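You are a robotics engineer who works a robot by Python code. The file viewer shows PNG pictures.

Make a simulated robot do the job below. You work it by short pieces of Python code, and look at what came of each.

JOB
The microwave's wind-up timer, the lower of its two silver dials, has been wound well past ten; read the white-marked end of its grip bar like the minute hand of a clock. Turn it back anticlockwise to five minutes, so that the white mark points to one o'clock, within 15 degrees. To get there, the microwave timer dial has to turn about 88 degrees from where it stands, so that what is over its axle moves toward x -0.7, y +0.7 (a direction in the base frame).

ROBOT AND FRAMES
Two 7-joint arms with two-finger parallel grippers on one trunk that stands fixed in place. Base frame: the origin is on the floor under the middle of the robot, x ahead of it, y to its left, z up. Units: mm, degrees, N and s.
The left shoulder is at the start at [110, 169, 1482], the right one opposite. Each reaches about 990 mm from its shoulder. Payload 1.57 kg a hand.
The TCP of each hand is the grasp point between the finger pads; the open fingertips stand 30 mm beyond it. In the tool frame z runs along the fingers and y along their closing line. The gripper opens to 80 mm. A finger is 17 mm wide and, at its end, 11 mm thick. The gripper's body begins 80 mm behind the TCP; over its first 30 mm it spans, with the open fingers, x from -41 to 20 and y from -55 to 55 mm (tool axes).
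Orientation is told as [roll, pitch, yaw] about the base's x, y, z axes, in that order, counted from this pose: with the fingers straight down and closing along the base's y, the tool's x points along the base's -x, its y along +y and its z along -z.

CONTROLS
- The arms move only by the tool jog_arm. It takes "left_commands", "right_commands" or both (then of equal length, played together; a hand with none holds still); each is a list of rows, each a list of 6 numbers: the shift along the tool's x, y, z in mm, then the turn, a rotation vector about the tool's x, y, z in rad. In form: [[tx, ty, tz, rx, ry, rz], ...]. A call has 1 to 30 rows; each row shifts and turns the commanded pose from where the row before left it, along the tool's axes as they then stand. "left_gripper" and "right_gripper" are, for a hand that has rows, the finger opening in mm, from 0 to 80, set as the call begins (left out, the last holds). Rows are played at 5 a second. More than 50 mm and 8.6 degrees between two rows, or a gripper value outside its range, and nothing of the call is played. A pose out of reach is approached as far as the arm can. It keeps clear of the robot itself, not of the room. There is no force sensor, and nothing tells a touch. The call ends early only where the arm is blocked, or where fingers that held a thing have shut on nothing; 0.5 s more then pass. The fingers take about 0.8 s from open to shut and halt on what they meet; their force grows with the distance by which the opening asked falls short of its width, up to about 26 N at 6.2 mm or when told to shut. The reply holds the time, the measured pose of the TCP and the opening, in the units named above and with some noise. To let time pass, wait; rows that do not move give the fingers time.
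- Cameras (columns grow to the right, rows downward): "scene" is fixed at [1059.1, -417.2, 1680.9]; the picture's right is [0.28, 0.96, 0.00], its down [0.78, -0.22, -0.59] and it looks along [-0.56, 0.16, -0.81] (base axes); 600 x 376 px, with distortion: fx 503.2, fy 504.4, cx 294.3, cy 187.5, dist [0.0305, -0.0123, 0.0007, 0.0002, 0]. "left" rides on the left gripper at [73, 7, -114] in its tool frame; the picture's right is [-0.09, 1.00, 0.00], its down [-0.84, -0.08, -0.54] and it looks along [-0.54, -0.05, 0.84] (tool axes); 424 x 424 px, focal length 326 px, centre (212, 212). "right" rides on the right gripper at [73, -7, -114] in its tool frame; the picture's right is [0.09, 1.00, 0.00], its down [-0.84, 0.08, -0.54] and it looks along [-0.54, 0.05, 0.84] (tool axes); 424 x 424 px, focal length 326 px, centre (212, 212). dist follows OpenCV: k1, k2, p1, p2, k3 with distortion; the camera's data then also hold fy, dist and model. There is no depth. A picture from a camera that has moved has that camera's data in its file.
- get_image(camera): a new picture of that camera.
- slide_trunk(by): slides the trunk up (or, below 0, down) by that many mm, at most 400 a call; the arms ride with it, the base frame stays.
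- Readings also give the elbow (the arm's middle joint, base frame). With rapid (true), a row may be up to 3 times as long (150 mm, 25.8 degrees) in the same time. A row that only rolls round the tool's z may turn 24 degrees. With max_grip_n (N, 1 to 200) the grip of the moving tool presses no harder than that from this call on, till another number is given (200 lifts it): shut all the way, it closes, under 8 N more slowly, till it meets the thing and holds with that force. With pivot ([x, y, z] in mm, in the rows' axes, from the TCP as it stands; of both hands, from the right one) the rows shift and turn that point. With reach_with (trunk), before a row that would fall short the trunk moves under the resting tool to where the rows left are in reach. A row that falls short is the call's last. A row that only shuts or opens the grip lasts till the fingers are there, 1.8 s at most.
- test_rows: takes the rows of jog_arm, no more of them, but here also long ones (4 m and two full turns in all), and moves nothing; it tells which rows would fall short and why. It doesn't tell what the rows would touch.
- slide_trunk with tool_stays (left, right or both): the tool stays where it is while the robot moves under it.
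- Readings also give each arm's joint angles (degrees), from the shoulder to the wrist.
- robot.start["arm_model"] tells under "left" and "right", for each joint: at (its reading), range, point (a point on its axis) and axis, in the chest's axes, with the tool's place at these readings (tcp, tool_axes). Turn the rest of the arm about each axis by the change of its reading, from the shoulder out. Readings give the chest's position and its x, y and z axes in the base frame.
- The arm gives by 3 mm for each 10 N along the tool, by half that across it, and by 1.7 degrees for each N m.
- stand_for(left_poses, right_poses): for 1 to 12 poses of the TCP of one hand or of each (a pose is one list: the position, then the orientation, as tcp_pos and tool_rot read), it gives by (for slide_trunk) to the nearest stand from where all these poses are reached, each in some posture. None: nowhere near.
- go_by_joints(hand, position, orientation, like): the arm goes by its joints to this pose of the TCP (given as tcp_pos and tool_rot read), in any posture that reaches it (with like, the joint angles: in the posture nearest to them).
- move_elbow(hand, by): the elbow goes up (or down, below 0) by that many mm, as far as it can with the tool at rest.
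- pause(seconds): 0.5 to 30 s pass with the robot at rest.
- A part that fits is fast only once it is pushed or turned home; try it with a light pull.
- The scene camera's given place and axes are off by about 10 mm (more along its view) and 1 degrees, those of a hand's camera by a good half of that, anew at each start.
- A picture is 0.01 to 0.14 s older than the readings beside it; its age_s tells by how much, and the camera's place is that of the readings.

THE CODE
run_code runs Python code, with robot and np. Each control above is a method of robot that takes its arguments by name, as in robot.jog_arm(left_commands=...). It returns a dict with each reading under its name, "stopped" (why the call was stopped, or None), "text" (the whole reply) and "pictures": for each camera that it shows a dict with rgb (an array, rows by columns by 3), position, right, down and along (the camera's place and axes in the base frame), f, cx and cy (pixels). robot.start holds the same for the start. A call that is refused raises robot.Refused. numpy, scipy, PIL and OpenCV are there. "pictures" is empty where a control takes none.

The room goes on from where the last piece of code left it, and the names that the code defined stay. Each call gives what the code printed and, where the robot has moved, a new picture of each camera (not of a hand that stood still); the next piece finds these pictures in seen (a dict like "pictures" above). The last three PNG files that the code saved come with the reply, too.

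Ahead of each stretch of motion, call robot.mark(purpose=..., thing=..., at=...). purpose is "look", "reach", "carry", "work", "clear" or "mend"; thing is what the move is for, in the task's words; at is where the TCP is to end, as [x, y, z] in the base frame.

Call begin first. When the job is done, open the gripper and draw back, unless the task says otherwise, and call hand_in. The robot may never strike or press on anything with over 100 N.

Request:
begin()

```text
The code runs in /workdir/runs/start0.
time: 0.0
left_tcp_pos: [667.1, -45.8, 1234.8]
left_tool_rot: [-0.1, 0.1, 0.0]
left_finger_gap: 79.9
left_joint angles: [-3.0, 35.9, -11.5, 3.4, 7.9, -39.9, 29.0]
left_elbow: [493.9, 46.2, 1453.5]
right_tcp_pos: [474.7, -531.1, 1212.3]
right_tool_rot: [0.0, 0.0, 0.0]
right_finger_gap: 79.8
right_joint angles: [-14.7, 37.2, 36.4, 6.0, -23.5, -39.5, -68.7]
right_elbow: [402.4, -347.7, 1433.5]
trunk travel left (down, up): [-796.0, 94.0]
chest position: [5.2, -1.2, 1396.5]
chest axes: [[1.0, 0.0002, -0.0033], [-0.0002, 1.0, 0.0011], [0.0033, -0.0011, 1.0]]
at 0 s; pictures: scene, right, left
```

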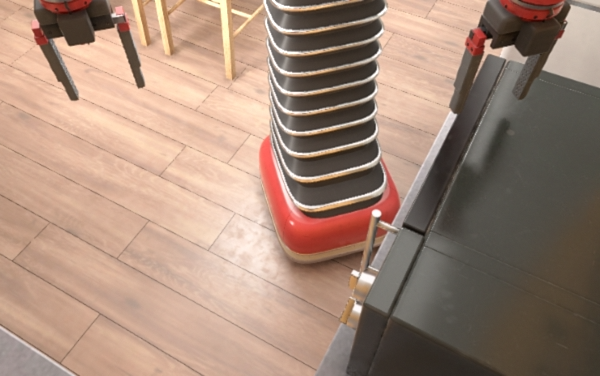

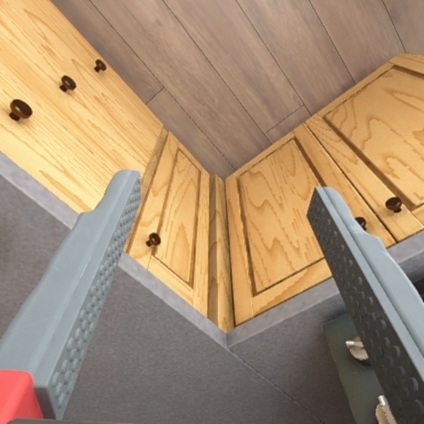

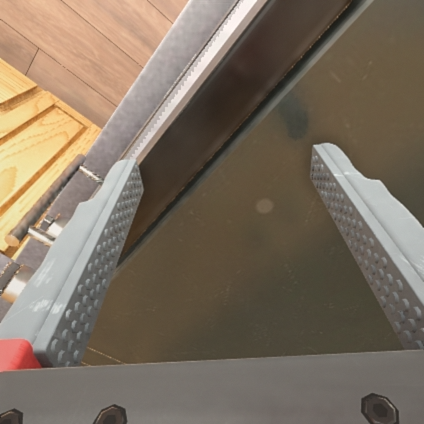

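```python
from PIL import Image
import cv2
print(robot.start.keys())
P=robot.start['pictures']
for k,v in P.items():
    print(k,{a:(np.round(b,4).tolist() if a not in('rgb','model') else None) for a,b in v.items()})
def crop(p,box,s,name):
    im=Image.fromarray(p['rgb']).crop(box); im=im.resize((im.width*s,im.height*s),Image.BICUBIC); im.save(name)
crop(P['scene'],(310,190,440,376),6,'a.png')
crop(P['right'],(300,290,424,424),7,'b.png')
crop(P['left'],(0,140,140,320),6,'c.png')
print(robot.start['arm_model'])
```

```text
dict_keys(['stopped', 'text', 'time', 'left_tcp_pos', 'left_tool_rot', 'left_finger_gap', 'left_joint angles', 'left_elbow', 'right_tcp_pos', 'right_tool_rot', 'right_finger_gap', 'right_joint angles', 'right_elbow', 'trunk travel left (down, up)', 'chest position', 'chest axes', 'pictures', 'arm_model'])
scene {'position': [1059.1, -417.2, 1680.9], 'right': [0.276, 0.9611, 0.0], 'down': [0.7789, -0.2237, -0.5859], 'along': [-0.5631, 0.1617, -0.8104], 'f': 503.2, 'cx': 294.3, 'cy': 187.5, 'fy': 504.4, 'dist': [0.0305, -0.0123, 0.0007, 0.0002, 0.0], 'model': None, 'age_s': 0.028, 'rgb': None}
right {'position': [402.5, -538.7, 1326.3], 'right': [-0.0931, 0.9956, 0.0023], 'down': [0.8378, 0.0771, 0.5405], 'along': [0.5379, 0.0523, -0.8414], 'f': 325.6, 'cx': 212.0, 'cy': 212.0, 'age_s': 0.026, 'rgb': None}
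left {'position': [594.6, -39.6, 1347.3], 'right': [0.0921, 0.9958, 0.001], 'down': [0.8384, -0.0781, 0.5393], 'along': [0.5371, -0.0488, -0.8421], 'f': 325.6, 'cx': 212.0, 'cy': 212.0, 'age_s': 0.038, 'rgb': None}
{'left': {'at': [-3.0, 35.93, -11.54, 3.37, 7.94, -39.87, 29.03], 'range': [[-141.0, 141.0], [-24.0, 37.0], [-36.0, 36.0], [-17.0, 37.0], [-164.0, 164.0], [-39.0, 39.0], [-172.0, 172.0]], 'point': [[105.2, 171.0, 85.7], [194.0, 166.2, -63.5], [301.7, 149.1, -28.3], [490.8, 49.4, 56.1], [534.4, 25.2, 84.8], [657.8, -43.3, 58.1], [658.1, -43.4, -1.9]], 'axis': [[-0.0033, 0.0011, 1.0], [-0.1569, -2.9959, 0.0028], [-0.6167, 0.0341, 1.9022], [-1.6817, -3.5973, -0.4808], [-0.7578, 0.4209, -0.4986], [-1.456, -2.623, -0.0014], [-0.0048, 0.0022, 1.0]], 'slides': [False, False, False, False, False, False, False], 'tcp': [658.9, -43.8, -156.9], 'tool_axes': [[-1.0, 0.0, -0.0048], [0.0, 1.0, -0.0022], [0.0048, -0.0022, -1.0]]}, 'right': {'at': [-14.67, 37.21, 36.42, 5.99, -23.51, -39.48, -68.69], 'range': [[-141.0, 141.0], [-24.0, 37.0], [-36.0, 36.0], [-17.0, 37.0], [-164.0, 164.0], [-39.0, 39.0], [-172.0, 172.0]], 'point': [[105.2, -167.7, 86.1], [193.0, -145.0, -60.0], [295.0, -153.6, -21.3], [396.7, -350.0, 37.1], [414.9, -397.1, 64.7], [466.4, -528.6, 35.6], [466.7, -528.7, -24.4]], 'axis': [[0.0033, -0.0011, -1.0], [0.7599, -2.9022, 0.0057], [0.7196, 0.1848, -1.8569], [-3.1329, -2.0436, -1.4174], [0.3171, -0.8185, 0.4791], [-2.7946, -1.0909, -0.0138], [0.0055, -0.0014, -1.0]], 'slides': [False, False, False, False, False, False, False], 'tcp': [467.6, -528.9, -179.4], 'tool_axes': [[-1.0, -0.0002, -0.0055], [-0.0002, 1.0, -0.0014], [0.0055, -0.0014, -1.0]]}}
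at 0 s; pictures: a.png, b.png, c.png
```

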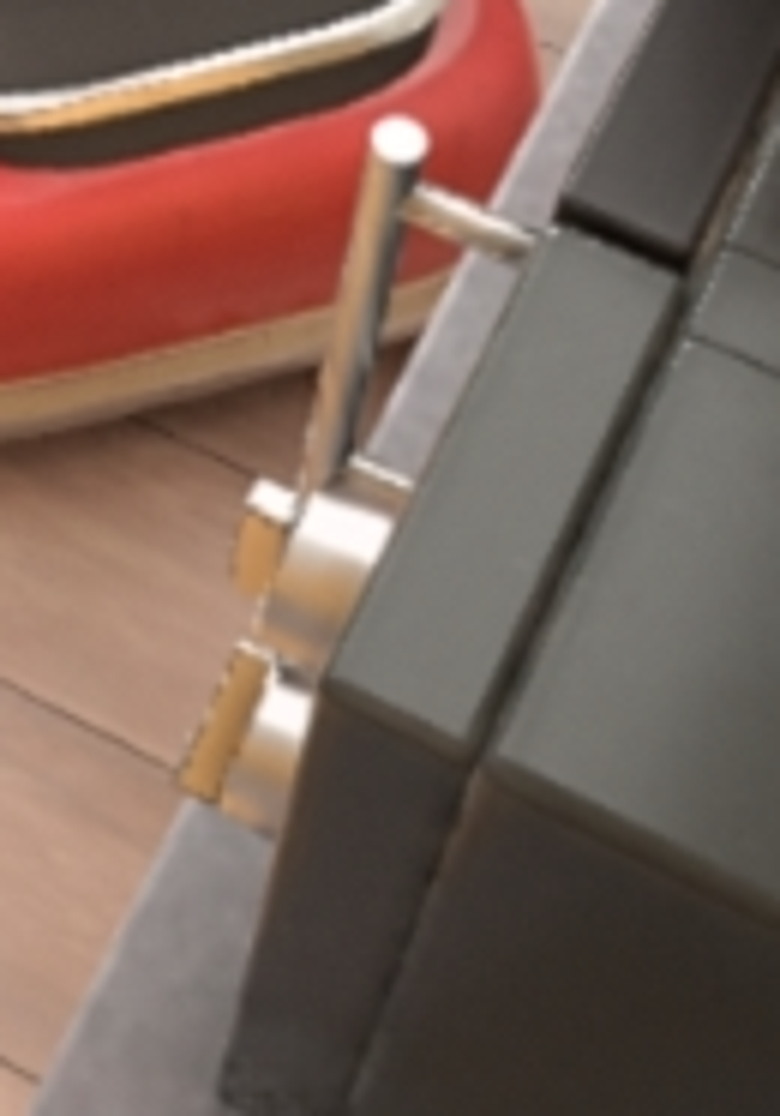

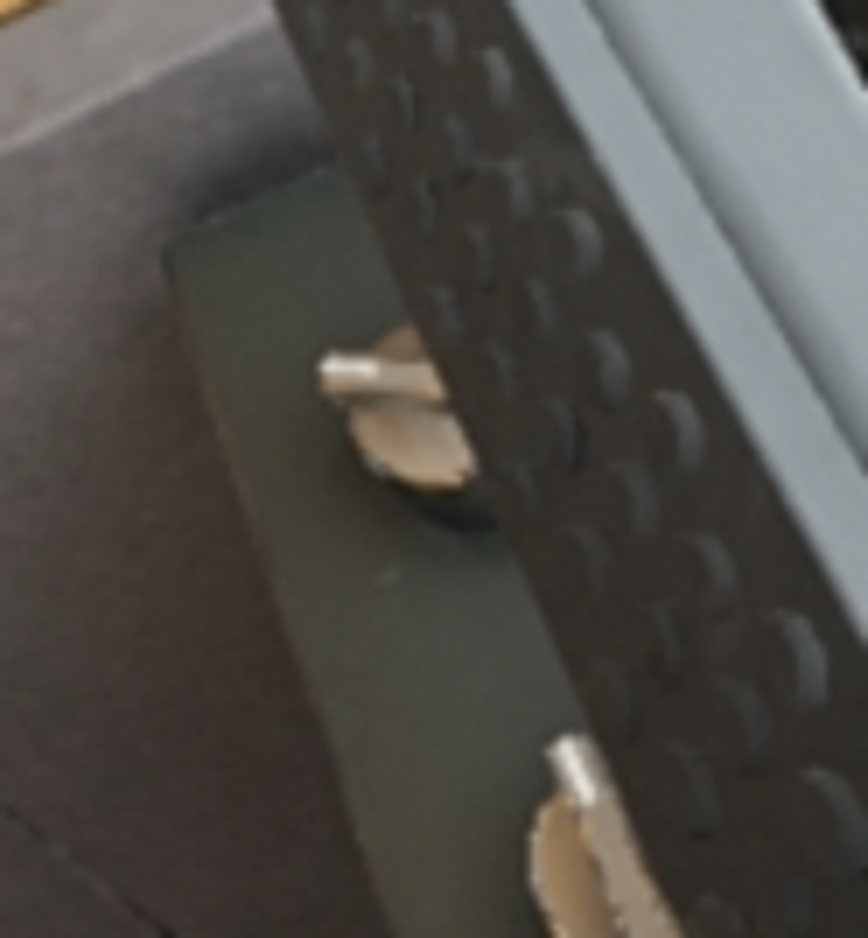

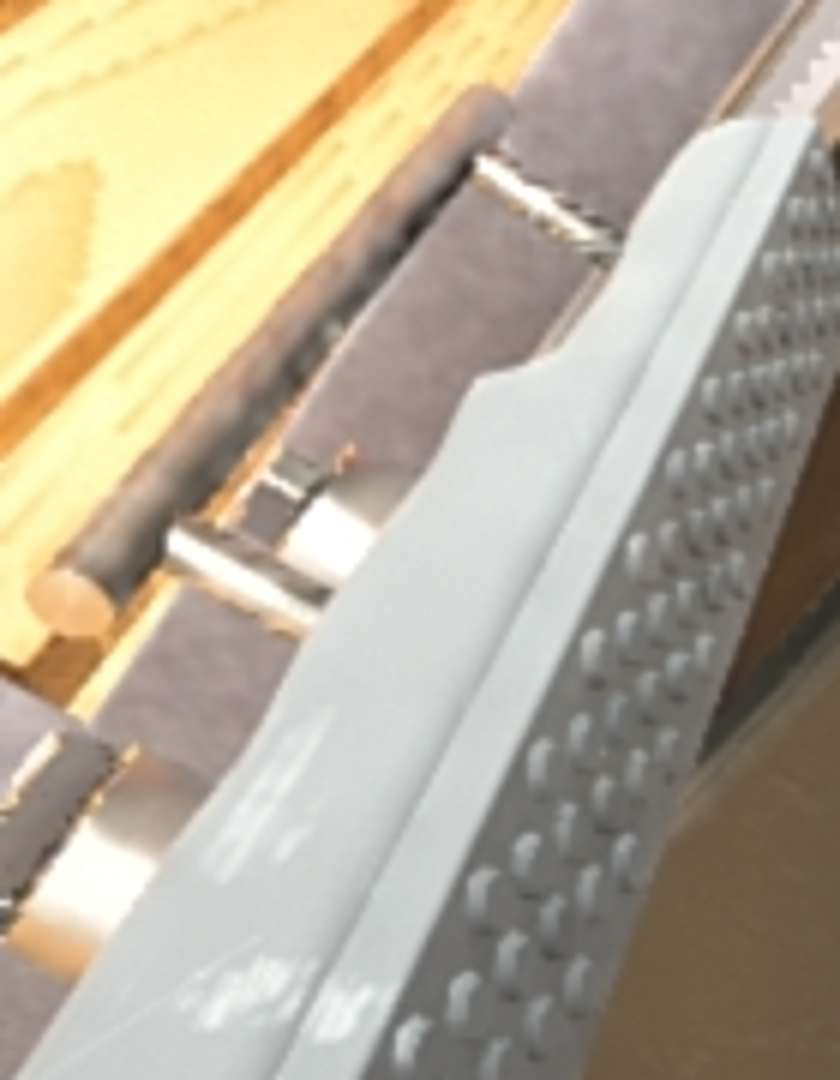

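```python
from scipy.spatial.transform import Rotation as Rot
np.set_printoptions(precision=3,suppress=True)
def ray(p,u,v):
    fy=p.get('fy',p['f'])
    if 'dist' in p:
        K=np.array([[p['f'],0,p['cx']],[0,fy,p['cy']],[0,0,1]])
        x,y=cv2.undistortPoints(np.array([[[u,v]]],float),K,np.array(p['dist']))[0,0]
    else: x,y=(u-p['cx'])/p['f'],(v-p['cy'])/fy
    d=x*np.array(p['right'])+y*np.array(p['down'])+np.array(p['along'])
    return np.array(p['position'],float),d/np.linalg.norm(d)
def proj(p,X):
    X=np.atleast_2d(X)-np.array(p['position'])
    c=np.stack([X@np.array(p['right']),X@np.array(p['down']),X@np.array(p['along'])],1)
    K=np.array([[p['f'],0,p['cx']],[0,p.get('fy',p['f']),p['cy']],[0,0,1]])
    return cv2.projectPoints(c,np.zeros(3),np.zeros(3),K,np.array(p.get('dist',[0,0,0,0,0]),float))[0][:,0]
def tri(*rs):
    A=np.zeros((3,3));b=np.zeros(3)
    for o,d in rs:
        M=np.eye(3)-np.outer(d,d);A+=M;b+=M@o
    X=np.linalg.solve(A,b)
    return X,[round(float(np.linalg.norm(np.cross(X-o,d))),1) for o,d in rs]
def onz(r,z): o,d=r; return o+d*(z-o[2])/d[2]
S,Rr,L=P['scene'],P['right'],P['left']
print('low white',tri(ray(S,341,319),ray(Rr,346,342.5)))
print('up white',tri(ray(S,349,286),ray(Rr,380,395.5)))
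print('bottom corner',tri(ray(S,347,372.5),ray(Rr,323.6,325.4)))
print('handle top',tri(ray(S,376.3,213),ray(L,11.5,240)))
print('low other end',tri(ray(S,350,298),ray(L,45,219)))
for z in (1150,1180,1200):
    a=onz(ray(S,364.5,303),z);b=onz(ray(S,402.5,228),z);c=onz(ray(S,489,55),z)
    print(z,a,b,c,np.degrees(np.arctan2(*(c-a)[1::-1])))
    a=onz(ray(S,389,316),z);c=onz(ray(S,508,61),z);print(np.degrees(np.arctan2(*(c-a)[1::-1])))
    a=onz(ray(L,120,268),z);c=onz(ray(L,357,0),z);print('L',a,c,np.degrees(np.arctan2(*(c-a)[1::-1])))
a=onz(ray(Rr,229,347),920);c=onz(ray(Rr,335,293),920);print('R counter',a,c,np.degrees(np.arctan2(*(c-a)[1::-1])))
a=onz(ray(Rr,229,347),920);c=onz(ray(Rr,0,173),920);print('R counter',a,c,np.degrees(np.arctan2(*(c-a)[1::-1])))
a=onz(ray(S,316,375),920);c=onz(ray(S,450,112),920);print('S counter',a,c,np.degrees(np.arctan2(*(c-a)[1::-1])))
a=onz(ray(S,0,326),920);c=onz(ray(S,76,375),920);print('S counter2',a,c,np.degrees(np.arctan2(*(c-a)[1::-1])))
crop(S,(0,0,600,376),2,'a.png');crop(Rr,(0,0,424,424),2,'b.png')
```

```text
low white (array([ 826.608, -285.552, 1009.739]), [2.7, 2.7])
up white (array([ 817.426, -276.108, 1095.254]), [0.2, 0.2])
bottom corner (array([ 877.911, -287.241,  937.538]), [0.9, 0.9])
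handle top (array([ 744.88 , -218.259, 1132.488]), [2.1, 2.1])
low other end (array([ 799.88 , -263.13 , 1013.677]), [2.2, 2.2])
1150 [ 864.091 -279.809 1150.   ] [ 785.73  -200.426 1150.   ] [ 525.624   59.22  1150.   ] 134.95245504830027
134.87721373268568
L [ 767.066 -130.035 1150.   ] [ 599.931   34.092 1150.   ] 135.52030641346855
1180 [ 875.11  -287.573 1180.   ] [ 801.178 -212.676 1180.   ] [ 555.769   32.298 1180.   ] 134.95245504830027
134.8772137326857
L [ 740.842 -116.284 1180.   ] [ 599.12    22.887 1180.   ] 135.52030641346857
1200 [ 882.457 -292.749 1200.   ] [ 811.476 -220.842 1200.   ] [ 575.866   14.351 1200.   ] 134.95245504830027
134.8772137326857
L [ 723.359 -107.117 1200.   ] [ 598.58    15.417 1200.   ] 135.52030641346857
R counter [ 982.088 -449.005  920.   ] [ 811.724 -281.144  920.   ] 135.42413238355167
R counter [ 982.088 -449.005  920.   ] [ 625.502 -809.604  920.   ] -134.67940315403777
S counter [ 864.2   -328.177  920.   ] [433.645 100.07  920.   ] 135.15395342866512
S counter2 [ 657.676 -774.585  920.   ] [ 766.222 -664.881  920.   ] 45.303876549311035
at 0 s; pictures: a.png, b.png
```

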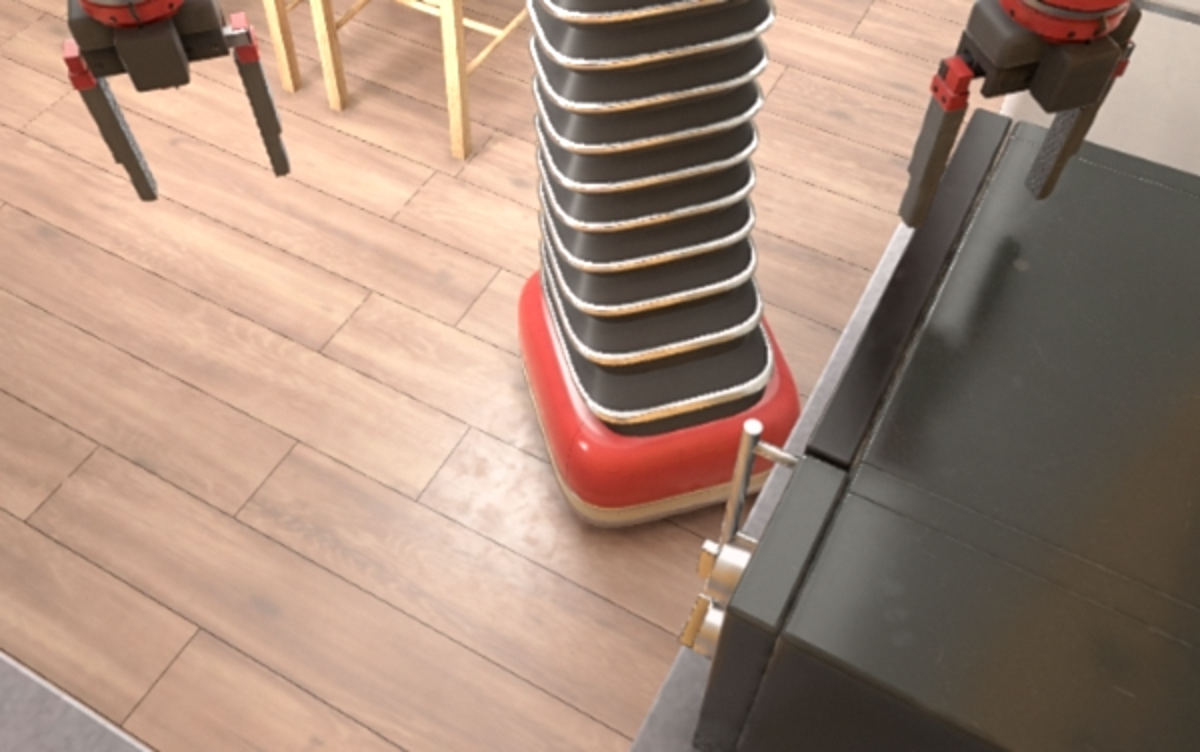

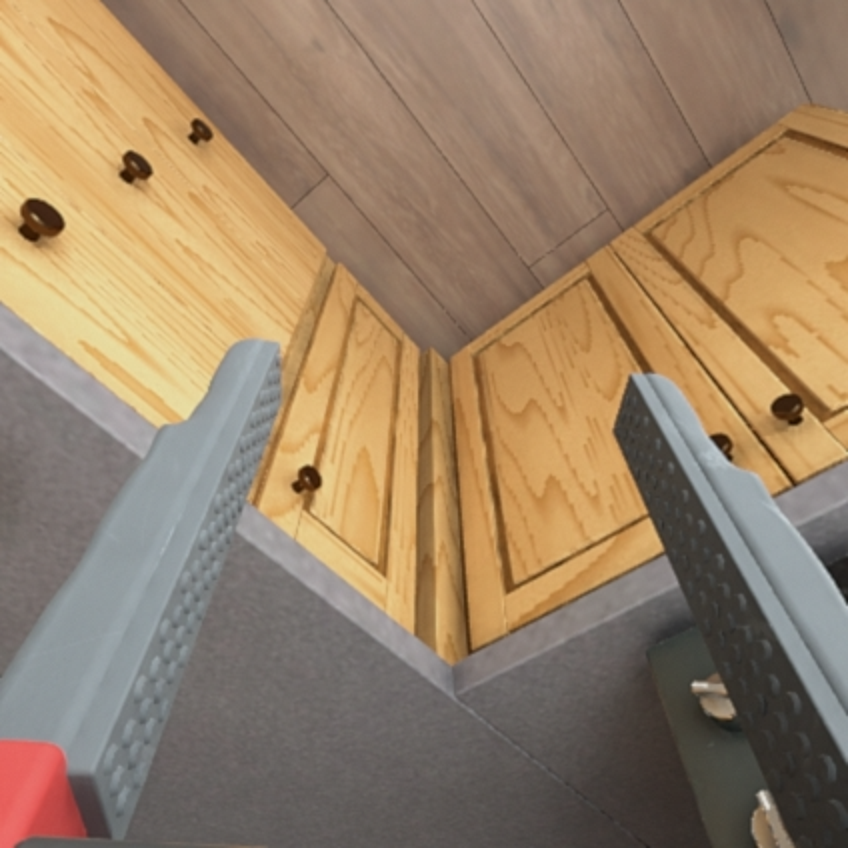

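```python
R0=np.diag([-1.,1,-1])
def rpy2R(r): return Rot.from_euler('xyz',r,degrees=True).as_matrix()@R0
def R2rpy(R): return Rot.from_matrix(R@R0.T).as_euler('xyz',degrees=True)
yaw=np.radians(45.2)
n=np.array([np.cos(yaw),np.sin(yaw),0]);up=np.array([0,0,1.]);rt=np.cross(n,up)
def Rd(a):
    a=np.radians(a);x=np.sin(a)*rt+np.cos(a)*up
    return np.stack([x,np.cross(n,x),n],1)
C=np.array([812,-274,1015.])
def rows_from(p,R,poses):
    out=[]
    for q,Q in poses:
        out.append(list(map(float,np.r_[R.T@(q-p),Rot.from_matrix(R.T@Q).as_rotvec()])));p,R=q,Q
    return out
def line(p,R,q,Q,N,ease=True):
    rv=Rot.from_matrix(R.T@Q).as_rotvec();o=[]
    for i in range(1,N+1):
        s=i/N
        if ease: s=0.5*s+0.5*(3*s*s-2*s**3)
        o.append((p+(q-p)*s,R@Rot.from_rotvec(rv*s).as_matrix()))
    return o
st=robot.start
p0=np.array(st['right_tcp_pos']);Rs=rpy2R(st['right_tool_rot'])
for a in (118,298):
    poses=[(C-110*n,Rd(a)),(C-18*n,Rd(a)),(C-18*n,Rd(a-44)),(C-18*n,Rd(a-88)),(C-110*n,Rd(a-88))]
    print(a,np.degrees(Rot.from_matrix(Rs.T@Rd(a)).magnitude()))
    print(robot.stand_for(right_poses=[list(map(float,np.r_[q,R2rpy(Q)])) for q,Q in poses])['text'])
    path=line(p0,Rs,*poses[0],20)+poses[1:]
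    print(robot.test_rows(right_commands=rows_from(p0,Rs,path))['text'])
```

```text
118 130.3799992821634
by: -400.0
right hand would fall short: row 1, 2, 3, 4, 5, 6, 7, 8, 9, 10, 11, 12, 13, 14, 15, 16, 17, 18, 19, 20, 21, 22, 23, 24 (row 1: joint 2, 3, 6 at its end (1 is at the shoulder); short by 9.0 mm and 3.0 degrees; the last pose is in reach with the trunk moved by -150.0 mm; with reach_with the robot looks for a place from which the rows are in reach)
298 110.61862883012672
by: -400.0
right hand would fall short: row 2, 3, 11, 12, 13, 14, 15, 16, 17, 18, 19, 20, 21, 22, 23, 24 (row 2: joint 2, 3, 6 at its end (1 is at the shoulder); short by 6.0 mm and 2.0 degrees; the last pose is in reach with the trunk moved by -150.0 mm; with reach_with the robot looks for a place from which the rows are in reach)
at 2 s; pictures: scene
```

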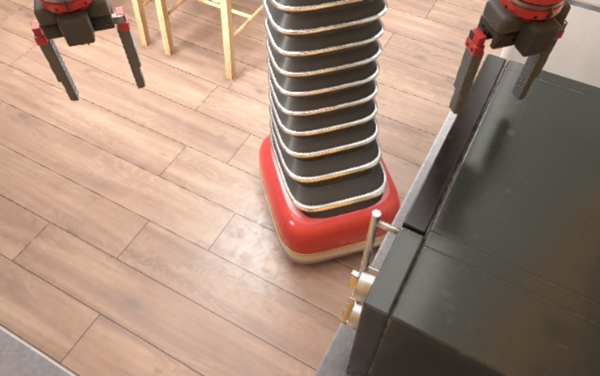

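```python
from scipy.optimize import least_squares
AM=st['arm_model'];ch=np.array(st['chest position']);CA=np.array(st['chest axes']).T
def fk(h,q,dz=0,pts=False):
    m=AM[h];R=np.eye(3);t=np.zeros(3);PP=[]
    for i in range(7):
        ax=np.array(m['axis'][i]);p=np.array(m['point'][i])
        PP.append(R@p+t)
        Ri=Rot.from_rotvec(ax*np.radians(q[i]-m['at'][i])).as_matrix()
        t=R@(p-Ri@p)+t;R=R@Ri
    o=ch+np.array([0,0,dz])
    pos=CA@(R@np.array(m['tcp'])+t)+o;RR=CA@R@np.array(m['tool_axes']).T
    return (pos,RR,np.array(PP)@CA.T+o) if pts else (pos,RR)
def ik(h,p,R,q0,dz=0,w=0.02):
    rg=np.array(AM[h]['range']);sc=np.linalg.norm(AM[h]['axis'],axis=1)
    q0=np.clip(q0,rg[:,0]+1e-3,rg[:,1]-1e-3)
    def f(q):
        a,B=fk(h,q,dz);return np.r_[a-p,300*Rot.from_matrix(R.T@B).as_rotvec(),w*(q-q0)*sc]
    r=least_squares(f,q0,bounds=(rg[:,0],rg[:,1]))
    return r.x,np.linalg.norm(r.fun[:3]),np.degrees(np.linalg.norm(r.fun[3:6])/300)
np.set_printoptions(precision=1,suppress=True,linewidth=200)
for h in('left','right'): print(fk(h,AM[h]['at'],0,True))
rng=np.random.default_rng(0);rg=np.array(AM['right']['range'])
for dz in(-150,-200,-250,-300,-350,-400):
    print('dz',dz)
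    sols=[]
    for k in range(14):
        q,e,ea=ik('right',C-18*n,Rd(118),rng.uniform(rg[:,0],rg[:,1])*0.7,dz,0.002)
        if e<1 and ea<.3: sols.append(q)
    for q in sols[:6]: print('  ',q,fk('right',q,dz,True)[2][3])
q=np.array(AM['left']['at']);pl,Rl=fk('left',q)
for dz in range(-25,-401,-25):
    q,e,ea=ik('left',pl,Rl,q,dz);print(dz,q,round(e,1),round(ea,1),fk('left',q,dz,True)[2][1:5].ravel())
```

```text
(array([ 663.6,  -44.7, 1237.4]), array([[-1., -0.,  0.],
       [-0.,  1., -0.],
       [-0., -0., -1.]]), array([[ 110.6,  169.7, 1482. ],
       [ 199. ,  165.1, 1332.5],
       [ 306.8,  148. , 1367.4],
       [ 496.2,   48.2, 1451. ],
       [ 539.9,   24. , 1479.6],
       [ 663.2,  -44.4, 1452.4],
       [ 663.3,  -44.5, 1392.4]]))
(array([ 472.3, -529.8, 1215. ]), array([[-1., -0.,  0.],
       [-0.,  1., -0.],
       [-0., -0., -1.]]), array([[ 110.7, -169. , 1482.1],
       [ 198. , -146.1, 1335.7],
       [ 300.2, -154.7, 1374.1],
       [ 402.1, -351.2, 1431.9],
       [ 420.4, -398.3, 1459.4],
       [ 471.8, -529.7, 1430. ],
       [ 471.9, -529.8, 1370. ]]))
dz -150
dz -200
dz -250
dz -300
   [ 14.5  28.2   0.   -0.3 -86.1  20.   20.3] [ 510.7 -307.8 1040.7]
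   [ 18.9  26.1  -3.3   3.5 -93.   19.2  31.1] [ 504.6 -312.4 1004.5]
   [ 20.6  26.3  -4.6   3.2 -92.9  19.   30.1] [ 502.7 -314.3 1007.8]
   [ 19.6  26.2  -3.9   3.4 -93.   19.1  30.8] [ 503.8 -313.2 1005.7]
   [  20.6   26.3    8.9    3.1   93.1  -27.7 -150. ] [ 458.5 -409.9 1009.5]
   [  16.6   26.    11.9    3.5   94.5  -28.3 -148.9] [ 459.6 -404.  1006.2]
dz -350
   [  18.2   28.1   10.7    3.5   91.2  -28.1 -143.1] [ 460.5 -406.8  990.6]
   [ 13.9  28.2   0.5   3.  -93.6  20.1  35.4] [ 511.3 -307.   990.3]
   [  17.9   28.1   10.9    3.5   91.3  -28.2 -143.1] [ 460.6 -406.3  990.4]
   [ 21.5  28.6  -5.2   2.2 -93.8  18.8  33.4] [ 502.3 -315.8  996.8]
   [  16.5   28.1   12.     3.5   91.6  -28.4 -143.1] [ 461.  -404.2  990.2]
   [ 13.   28.3   1.1   2.7 -93.1  20.2  34.8] [ 512.  -305.9  992.3]
dz -400
-25 [-21.8  37.    1.1   1.7  -0.9 -39.   19.3] 8.3 0.7 [ 192.8  136.9 1307.5  287.4   86.8 1348.4  482.3   18.6 1449.3  530.3    1.9 1476.2]
-50 [-22.6  37.    1.6   2.1  -1.4 -39.   18.9] 28.5 2.4 [ 192.3  135.7 1282.5  286.1   84.2 1323.4  481.4   17.  1424.2  528.8    0.8 1452.6]
-75 [-23.2  37.    1.9   2.6  -1.8 -39.   18.6] 48.3 4.2 [ 192.   134.9 1257.5  285.3   82.5 1298.4  480.8   15.8 1399.2  527.3    0.  1429.1]
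-100 [-23.8  37.    2.3   3.1  -2.2 -39.   18.4] 67.5 6.1 [ 191.6  134.1 1232.5  284.3   80.6 1273.4  480.    14.2 1374.1  525.6   -1.1 1405.6]
-125 [-24.6  37.    2.7   3.6  -2.8 -39.   18. ] 86.1 8.1 [ 191.1  132.9 1207.5  283.1   78.2 1248.4  478.8   12.1 1349.   523.5   -2.6 1382.2]
-150 [-25.8  37.    3.3   4.1  -3.8 -39.   17.4] 103.9 10.3 [ 190.3  131.3 1182.5  281.2   74.7 1223.4  477.2    9.  1323.8  520.7   -5.  1358.8]
-175 [-27.5  37.    4.1   4.7  -5.2 -39.   16.6] 120.8 12.7 [ 189.1  128.8 1157.5  278.1   69.5 1198.4  474.5    4.2 1298.5  516.7   -8.9 1335.3]
-200 [-30.4  37.    5.5   5.5  -7.7 -39.   15.2] 136.3 15.4 [ 186.9  125.  1132.5  273.    61.3 1173.4  469.8   -3.5 1272.9  510.5  -15.6 1311.7]
-225 [-34.6  37.    7.4   6.3 -11.6 -39.   13. ] 149.6 18.6 [ 183.4  119.5 1107.5  264.5   49.6 1148.4  461.9  -15.4 1246.6  500.9  -26.1 1287.6]
-250 [-39.4  37.    9.4   7.3 -16.4 -39.   10.2] 160.3 22.2 [ 178.9  113.6 1082.5  253.9   37.1 1123.4  451.4  -29.8 1220.   488.2  -39.1 1263.2]
-275 [-43.7  37.   10.9   8.3 -21.3 -39.    7.5] 169.1 25.9 [ 174.6  108.6 1057.5  243.6   26.8 1098.4  440.5  -43.8 1193.5  474.9  -51.9 1239. ]
-300 [-47.   37.   11.8   9.3 -25.9 -39.    5. ] 177.0 29.6 [ 170.9  105.  1032.5  235.1   19.3 1073.4  430.6  -56.3 1167.5  462.4  -63.5 1215. ]
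-325 [-49.5  37.   12.1  10.1 -30.2 -39.    2.7] 184.4 33.2 [ 168.1  102.5 1007.5  228.6   14.2 1048.4  422.   -67.3 1142.2  451.1  -73.7 1191.4]
-350 [-51.1  37.   12.   11.  -34.2 -39.    0.6] 191.9 36.5 [ 166.1  100.9  982.5  224.    10.8 1023.4  414.6  -76.9 1117.2  441.   -82.6 1168. ]
-375 [-52.2  37.   11.6  11.7 -37.8 -39.   -1.4] 199.7 39.6 [ 164.8   99.8  957.5  221.     8.7  998.4  408.3  -85.3 1092.7  432.1  -90.5 1144.8]
-400 [-52.8  37.   11.   12.4 -41.3 -39.   -3.4] 208.1 42.6 [ 164.1   99.3  932.5  219.3    7.5  973.4  403.   -92.7 1068.4  424.2  -97.4 1121.7]
at 2 s; pictures: none, as the robot has not moved
```

```python
ql0=np.array(AM['left']['at']);qr0=np.array(AM['right']['at'])
# microwave top height from front plane
print('front plane n.x', np.array([877.9,-287.2,0])@n, 'C',C@n, [ (z,round(onz(ray(S,364.5,303),z)@n,1),round(onz(ray(S,364.5,303),z)@rt,1)) for z in(1140,1160,1180)], np.array([877.9,-287.2,0])@rt)
for dz in(-270,-290,-310,-330,-350):
    q=np.array([17,26,11,3.5,93,-28,31.])
    for d,a in((130,298),(18,298),(10,254),(10,205),(100,210)):
        q,e,ea=ik('right',C-d*n,Rd(a),q,dz);print(dz,d,a,q,round(e,1),round(ea,1),fk('right',q,dz,True)[2][3])
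def chain(h,q,dz):
    p,R,PP=fk(h,q,dz,True)
    pts=np.vstack([PP[1:],p+30*R[:,2]])
    o=[np.linspace(a,b,8) for a,b in zip(pts[:-1],pts[1:])]
    o.append([p+R@np.array([60,0,-114.])])
    return np.vstack(o)
qg,_,_=ik('right',C-18*n,Rd(298),np.array([17,26,11,3.5,93,-28,31.]),-310)
cr=chain('right',qg,-310)
print(fk('right',qg,-310,True)[2])
for tgt in([560,-170,1235],[520,-130,1235],[480,-100,1235],[480,-100,1200],[540,-180,1235]):
    q=ql0.copy()
    for s in np.linspace(.1,1,10):
        q,e,ea=ik('left',pl+(np.array(tgt)-pl)*s,Rl,q)
    cl=chain('left',q,-310)
    print(tgt,q,round(e,1),round(ea,1),'elbow',fk('left',q,-310,True)[2][3],'max n',(cl@n).max().round(),'to right',np.linalg.norm(cl[:,None]-cr[None],axis=2).min().round())
```

```text
front plane n.x 414.80965739375085 C 377.7405966794321 [(1140, np.float64(409.6), np.float64(805.9)), (1160, np.float64(411.1), np.float64(814.7)), (1180, np.float64(412.6), np.float64(823.6))] 825.3030947069562
-270 130 298 [ 24.4  21.6  15.1   9.4 103.8 -31.3  43. ] 0.0 0.0 [ 392.3 -458.8  970.2]
-270 18 298 [ 16.5  25.7  11.8   1.5  95.6 -28.5  22.2] 0.2 0.0 [ 460.  -402.8 1031.1]
-270 10 254 [ 15.9  26.   11.7   0.9  95.5 -28.2 -23.6] 1.8 0.2 [ 463.6 -398.3 1036. ]
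-270 10 205 [ 15.9  26.   11.7   0.9  95.5 -28.2 -72.6] 1.9 0.2 [ 463.6 -398.3 1036. ]
-270 100 210 [ 11.   28.8  21.8  -4.9  88.5 -33.3 -82.7] 0.0 0.0 [ 427.2 -424.2 1084.8]
-290 130 298 [ 23.4  22.2  16.    9.6 104.1 -31.4  45.9] 0.0 0.0 [ 394.6 -459.4  961.4]
-290 18 298 [ 16.2  25.7  12.2   3.2  95.2 -28.4  29.1] 0.1 0.0 [ 459.5 -403.  1011.9]
-290 10 254 [ 15.9  26.7  11.7   1.1  94.4 -28.2 -20.6] 0.8 0.1 [ 464.2 -399.  1027.6]
-290 10 205 [ 15.9  26.7  11.7   1.1  94.3 -28.2 -69.7] 0.8 0.1 [ 464.2 -399.  1027.9]
-290 100 210 [  9.6  29.6  22.9  -4.7  87.1 -33.4 -79.9] 0.0 0.0 [ 425.4 -421.2 1076.7]
-310 130 298 [ 22.5  22.9  16.8   9.7 104.1 -31.6  48.5] 0.0 0.0 [ 397.1 -459.6  953.7]
-310 18 298 [ 15.8  26.2  12.6   3.8  94.4 -28.4  33.1] 0.0 0.0 [ 460.  -403.  1000.7]
-310 10 254 [ 16.   27.3  11.7   1.5  93.3 -28.2 -17.1] 0.3 0.0 [ 464.4 -399.4 1018. ]
-310 10 205 [ 16.   27.4  11.7   1.4  93.2 -28.2 -66.4] 0.3 0.0 [ 464.4 -399.4 1018.8]
-310 100 210 [  7.2  30.2  24.6  -3.9  86.6 -33.7 -75.5] 0.0 0.0 [ 423.7 -415.6 1063.7]
-330 130 298 [ 21.6  23.8  17.5   9.6 103.7 -31.8  50.8] 0.0 0.0 [ 399.7 -459.4  947. ]
-330 18 298 [ 15.5  27.   12.8   4.   93.3 -28.5  35.8] 0.0 0.0 [ 460.8 -402.8  993.3]
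-330 10 254 [ 16.   28.1  11.7   1.7  92.1 -28.2 -14.4] 0.3 0.0 [ 464.4 -399.5 1010.5]
-330 10 205 [ 16.   28.1  11.7   1.6  92.1 -28.1 -63.7] 0.3 0.0 [ 464.4 -399.5 1011.3]
-330 100 210 [  6.9  31.   24.8  -3.6  85.3 -33.7 -72.5] 0.0 0.0 [ 421.8 -414.5 1054.4]
-350 130 298 [ 20.8  24.7  18.1   9.5 103.1 -32.   52.7] 0.0 0.0 [ 402.4 -458.8  941.3]
-350 18 298 [ 15.5  28.   12.8   3.6  91.9 -28.6  37. ] 0.0 0.0 [ 461.2 -402.6  989.8]
-350 10 254 [ 16.   29.   11.7   1.6  90.9 -28.1 -12.4] 0.8 0.1 [ 464.  -399.2 1005. ]
-350 10 205 [ 16.   29.   11.7   1.6  90.8 -28.1 -61.5] 0.8 0.1 [ 464.  -399.2 1005.2]
-350 100 210 [  8.8  32.2  23.5  -3.9  83.2 -33.2 -71.4] 0.0 0.0 [ 419.2 -418.1 1050.6]
[[ 110.7 -169.  1172.1]
 [ 196.7 -196.5 1025.7]
 [ 283.4 -260.2 1005.7]
 [ 459.5 -406.1 1000.6]
 [ 503.9 -442.3 1005.8]
 [ 647.8 -439.3 1015. ]
 [ 690.1 -396.7 1015. ]]
[560, -170, 1235] [ -4.2  37.  -21.1   3.1  15.8 -39.   51.8] 4.5 0.2 elbow [ 443.6  -20.4 1143.1] max n 316.0 to right 200.0
[520, -130, 1235] [ 16.7  37.  -33.2   5.5  23.4 -39.   60. ] 29.2 2.2 elbow [ 435.8   36.1 1115.2] max n 364.0 to right 218.0
[480, -100, 1235] [ 22.4  37.  -36.    5.7  27.1 -39.   61.5] 54.0 4.0 elbow [ 432.5   54.4 1107.7] max n 374.0 to right 221.0
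[480, -100, 1200] [ 20.8  37.  -36.    4.9  25.3 -39.   61.1] 35.6 3.7 elbow [ 429.2   45.5 1107.7] max n 371.0 to right 217.0
[540, -180, 1235] [ -2.5  37.  -23.5   3.5  17.5 -39.   55.7] 9.3 0.5 elbow [ 436.1  -23.3 1138.3] max n 321.0 to right 190.0
at 2 s; pictures: none, as the robot has not moved
```

```python
DZ=-320
pL=np.array(st['left_tcp_pos']);RL=rpy2R(st['left_tool_rot'])
pre=C-110*n+np.array([0,0,-DZ])
qp,e,ea=ik('right',pre,Rd(298),np.array([18,26,17,8,98,-31,45.]),0);print(qp,e,ea)
N=18
sh=np.array([110.6,169.7,0])
off0=p0-fk('right',qr0)[0];dR0=Rot.from_matrix(Rs@fk('right',qr0)[1].T).as_rotvec()
pathR=[];pathL=[]
for i in range(1,N+1):
    s=i/N;s=0.4*s+0.6*(3*s*s-2*s**3)
    a,B=fk('right',qr0+(qp-qr0)*s)
    B=Rot.from_matrix(B).as_matrix()
    pathR.append((a+off0*(1-s),Rot.from_rotvec(dR0*(1-s)).as_matrix()@B))
    pathL.append((sh+Rot.from_euler('z',-17*s,degrees=True).apply(pL-sh),RL))
pathR[-1]=(pre,Rd(298))
rowsR=rows_from(p0,Rs,pathR);rowsL=rows_from(pL,RL,pathL)
for (a,B),(b,_),r in zip(pathR,pathL,rowsR): print(a,b,round(np.linalg.norm(r[:3]),1),round(np.degrees(np.linalg.norm(r[3:])),1))
print(robot.test_rows(left_commands=rowsL,right_commands=rowsR)['text'])
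```

```text
[ 19.   23.6  17.9   9.1 103.2 -31.3  48.1] 0.0031191304635129953 0.0003999314927151696
[ 490.2 -532.6 1212.9] [ 665.3  -50.3 1234.8] 15.6 2.8
[ 511.1 -533.7 1213.9] [ 662.8  -56.5 1234.8] 20.9 3.8
[ 536.4 -533.5 1215.4] [ 659.7  -64.  1234.8] 25.4 4.6
[ 565.  -531.  1217.4] [ 655.9  -72.7 1234.8] 28.8 5.3
[ 595.6 -525.4 1219.9] [ 651.5  -82.3 1234.8] 31.2 6.0
[ 626.6 -516.1 1222.9] [ 646.6  -92.7 1234.8] 32.5 6.6
[ 656.5 -503.  1226.4] [ 641.2 -103.5 1234.8] 32.9 7.2
[ 683.8 -486.2 1230.8] [ 635.3 -114.5 1234.8] 32.3 7.9
[ 707.2 -466.7 1236.3] [ 629.1 -125.7 1234.8] 31.0 8.6
[ 726.  -445.6 1243.3] [ 622.7 -136.7 1234.8] 29.1 9.2
[ 739.5 -424.3 1252.2] [ 616.2 -147.4 1234.8] 26.7 9.7
[ 747.9 -404.4 1262.9] [ 609.6 -157.6 1234.8] 24.1 10.0
[ 751.7 -387.1 1275.3] [ 603.3 -167.1 1234.8] 21.6 10.0
[ 751.6 -373.3 1288.8] [ 597.2 -175.7 1234.8] 19.3 9.7
[ 748.6 -363.4 1302.4] [ 591.7 -183.4 1234.8] 17.2 9.1
[ 744.1 -357.  1315.3] [ 586.8 -190.  1234.8] 15.1 8.1
[ 739.  -353.5 1326.5] [ 582.8 -195.2 1234.8] 12.7 6.7
[ 734.5 -352.1 1335. ] [ 579.8 -199.1 1234.8] 9.7 5.0
every row is in reach
at 4 s; pictures: scene
```

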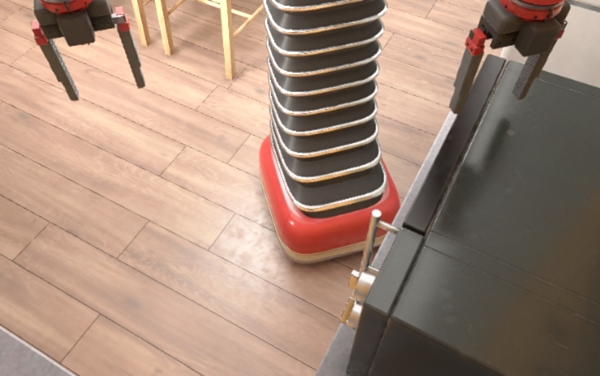

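```python
N=22
pathR=[];pathL=[]
for i in range(1,N+1):
    s=i/N;s=0.4*s+0.6*(3*s*s-2*s**3)
    a,B=fk('right',qr0+(qp-qr0)*s)
    B=Rot.from_matrix(B).as_matrix()
    pathR.append((a+off0*(1-s),Rot.from_rotvec(dR0*(1-s)).as_matrix()@B))
    pathL.append((sh+Rot.from_euler('z',-17*s,degrees=True).apply(pL-sh),RL))
pathR[-1]=(pre,Rd(298))
rowsR=rows_from(p0,Rs,pathR);rowsL=rows_from(pL,RL,pathL)
print(max(np.degrees(np.linalg.norm(r[3:])) for r in rowsR))
robot.mark(purpose='reach',thing='microwave timer dial',at=pre.tolist())
r=robot.jog_arm(left_commands=rowsL,right_commands=rowsR,right_gripper=40)
print(r['text'])
```

```text
8.207812721222785
time: 10.2
left_tcp_pos: [577.3, -199.0, 1234.9]
left_tool_rot: [-0.1, 0.1, 0.0]
left_finger_gap: 79.9
left_joint angles: [-16.6, 37.1, -13.8, 1.9, 10.7, -38.6, 47.3]
left_elbow: [439.6, -55.9, 1462.7]
right_tcp_pos: [732.4, -351.7, 1334.7]
right_tool_rot: [90.1, 28.0, -44.8]
right_finger_gap: 40.2
right_joint angles: [-2.9, 32.3, 31.8, -1.1, 83.5, -35.2, 26.6]
right_elbow: [413.8, -390.8, 1340.5]
left joints allow a turn about the tool's z of: [210.0, -120.0]
right joints allow a turn about the tool's z of: [150.0, -220.0]
trunk travel left (down, up): [-796.0, 94.0]
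chest position: [4.3, -1.9, 1397.0]
chest axes: [[1.0, -0.0001, -0.0032], [0.0001, 1.0, 0.0013], [0.0032, -0.0013, 1.0]]
at 10 s; pictures: scene, right, left
```

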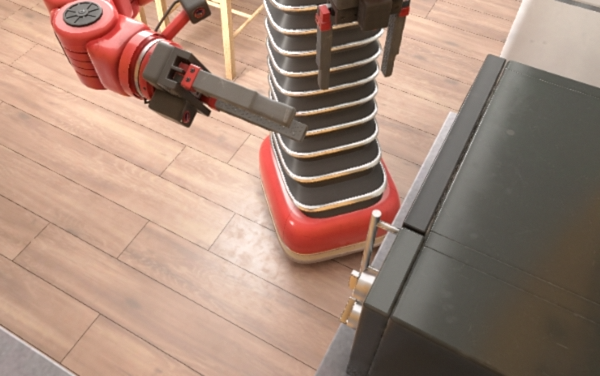

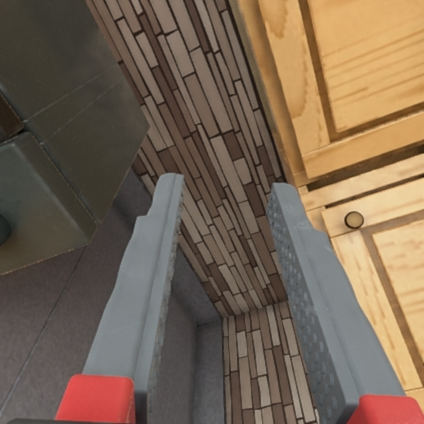

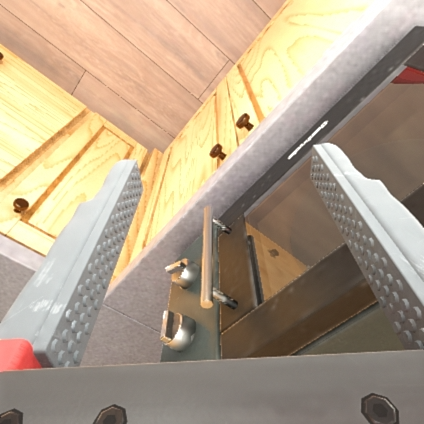

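```python
L1=seen['left'];R1=seen['right'];S1=seen['scene']
crop(L1,(140,195,260,365),6,'a.png')
for h in('left','right'):
    c=chain(h,np.array(r[h+'_joint angles']),DZ);print(h,'max n',(c@n).max().round(),'max rt',(c@rt).max().round(),'z',c[:,2].min().round())
X,e=tri(ray(S,376.3,213),ray(L,11.5,240),ray(L1,206.5,304));print('handle top',X,e,X@n,X@rt)
X,e=tri(ray(S,341,319),ray(Rr,346,342.5),ray(L1,166,268));print('white',X,e,X@n,X@rt)
X,e=tri(ray(Rr,229,347),ray(L1,103,302));print('counter corner',X,e,X@n,X@rt)
X,e=tri(ray(S,364.5,303),ray(R1,89,245));print('top corner',X,e,X@n,X@rt)
print(proj(L1,C))
```

```text
left max n 280.0 max rt 539.0 z 891.0
right max n 302.0 max rt 753.0 z 1016.0
handle top [ 745.4 -218.7 1133.3] [2.2, 2.3, 1.1] 370.055954836112 682.9961840089494
white [ 822.8 -285.5 1004.4] [3.7, 7.0, 7.6] 377.15359413364683 785.0015348932649
counter corner [ 974. -448.  918.] [6.5, 6.5] 368.42331883767133 1006.7687926465159
top corner [ 876.6 -297.2 1179.2] [9.5, 9.5] 406.85700484313725 831.4314616457812
[[173.1 272.3]]
at 10 s; pictures: a.png
```

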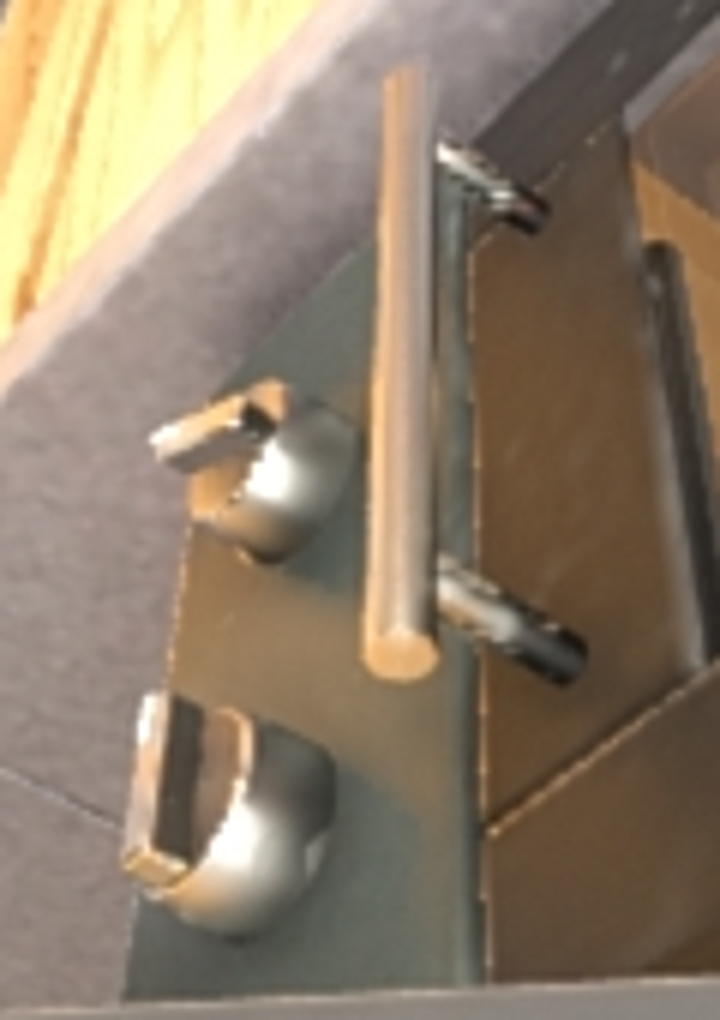

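```python
robot.mark(purpose='reach',thing='microwave timer dial',at=(C-110*n).tolist())
r=robot.slide_trunk(by=DZ)
print(r['text'])
R2=robot.get_image(camera='right')['pictures']['right']
crop(R2,(130,40,310,220),5,'a.png')
```

```text
time: 15.4
left_tcp_pos: [576.5, -198.6, 916.0]
left_tool_rot: [0.0, 0.2, 0.0]
left_finger_gap: 79.9
left_joint angles: [-16.7, 37.3, -13.6, 1.6, 10.9, -38.5, 47.0]
left_elbow: [442.0, -53.2, 1145.0]
right_tcp_pos: [734.4, -350.7, 1016.8]
right_tool_rot: [90.1, 28.0, -44.7]
right_finger_gap: 40.2
right_joint angles: [-2.8, 32.3, 31.6, -1.0, 83.9, -35.1, 26.8]
right_elbow: [411.7, -389.8, 1025.2]
trunk travel left (down, up): [-476.0, 414.0]
chest position: [3.1, -1.4, 1077.3]
chest axes: [[1.0, 0.0, -0.0032], [0.0, 1.0, 0.0015], [0.0032, -0.0015, 1.0]]
at 16 s; pictures: scene, right, left, a.png
```

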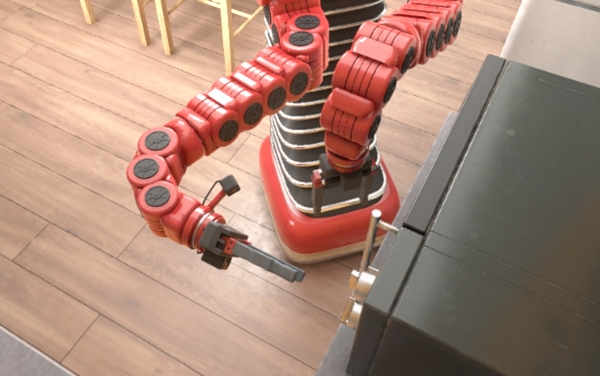

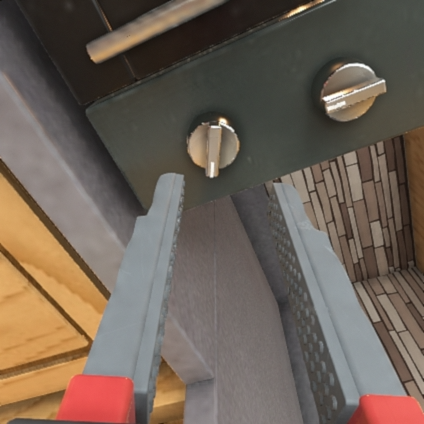

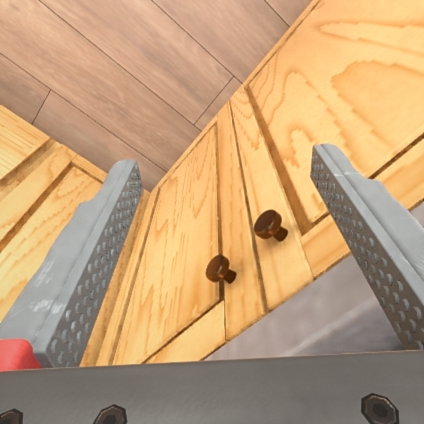

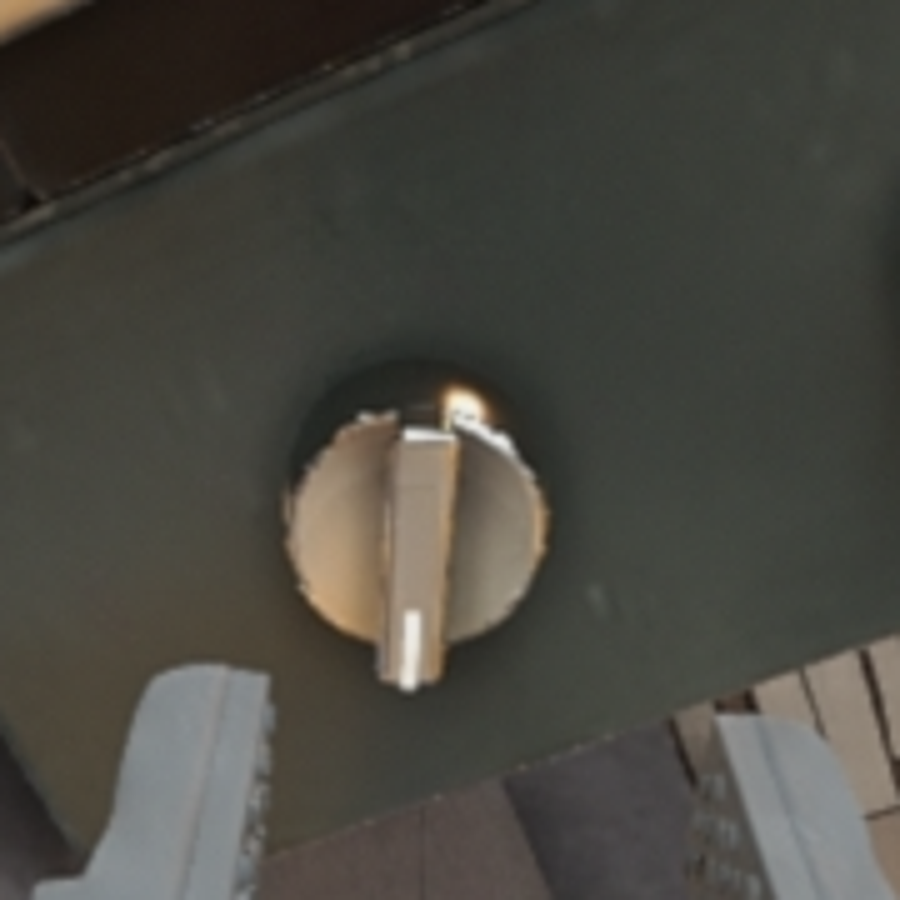

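```python
np.set_printoptions(precision=2,suppress=True,linewidth=200)
def avg(cam,k=5):
    ims=[robot.get_image(camera=cam) for _ in range(k)]
    ps=[i['pictures'][cam] for i in ims]
    p=dict(ps[0]);p['rgb']=np.mean([q['rgb'] for q in ps],0).round().astype(np.uint8)
    for key in('position','right','down','along'): p[key]=np.mean([q[key] for q in ps],0)
    return p,ims
R2,ims=avg('right');print(ims[0]['text'],ims[0].keys())
for i in ims: print(i['pictures']['right']['position'])
p2=np.array(r['right_tcp_pos']);Q2=rpy2R(r['right_tool_rot'])
print('cam in tool',Q2.T@(R2['position']-p2),[Q2.T@R2[k] for k in('right','down','along')])
def grid(p,box,s,name,pts=()):
    im=np.array(Image.fromarray(p['rgb']).crop(box).resize(((box[2]-box[0])*s,(box[3]-box[1])*s),Image.BICUBIC))
    for u in range((box[0]//10+1)*10,box[2],10):
        x=int((u+.5-box[0])*s);cv2.line(im,(x,0),(x,10),(0,255,0),1);cv2.putText(im,str(u),(x-12,22),0,.4,(0,255,0))
    for v in range((box[1]//10+1)*10,box[3],10):
        y=int((v+.5-box[1])*s);cv2.line(im,(0,y),(10,y),(0,255,0),1);cv2.putText(im,str(v),(12,y+4),0,.4,(0,255,0))
    for u,v in pts: cv2.circle(im,(int((u-box[0])*s),int((v-box[1])*s)),3,(255,0,0),-1)
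    Image.fromarray(im).save(name)
tips=np.array([[x,y,z] for x in(8.5,-8.5) for y in(-20.1,20.1) for z in (30,0,-30)])
pp=proj(R2,p2+tips@Q2.T);print(pp)
grid(R2,(140,100,320,240),6,'a.png',np.vstack([pp,proj(R2,C)]))
grid(R2,(180,105,250,185),12,'b.png')
tips0=np.array([[x,y,z] for x in(8.5,-8.5) for y in(-40,40) for z in (30,0,-30)])
grid(Rr,(90,150,370,300),4,'c.png',proj(Rr,p0+tips0@Rs.T))
```

```text
taken dict_keys(['stopped', 'text', 'taken', 'pictures'])
[ 604.4 -384.2 1045.8]
[ 604.4 -384.2 1045.8]
[ 604.4 -384.2 1045.8]
[ 604.4 -384.2 1045.8]
[ 604.4 -384.2 1045.8]
cam in tool [  74.4    -6.51 -115.26] [array([ 0.09,  1.  , -0.  ]), array([-0.84,  0.08, -0.54]), array([-0.54,  0.05,  0.84])]
[[171.09 160.95]
 [163.33 191.36]
 [151.89 236.17]
 [253.6  167.93]
 [261.51 199.19]
 [273.09 244.97]
 [170.29 191.66]
 [162.89 225.58]
 [152.26 274.29]
 [248.31 197.88]
 [254.77 232.42]
 [264.01 281.75]]
at 18 s; pictures: a.png, b.png, c.png
```

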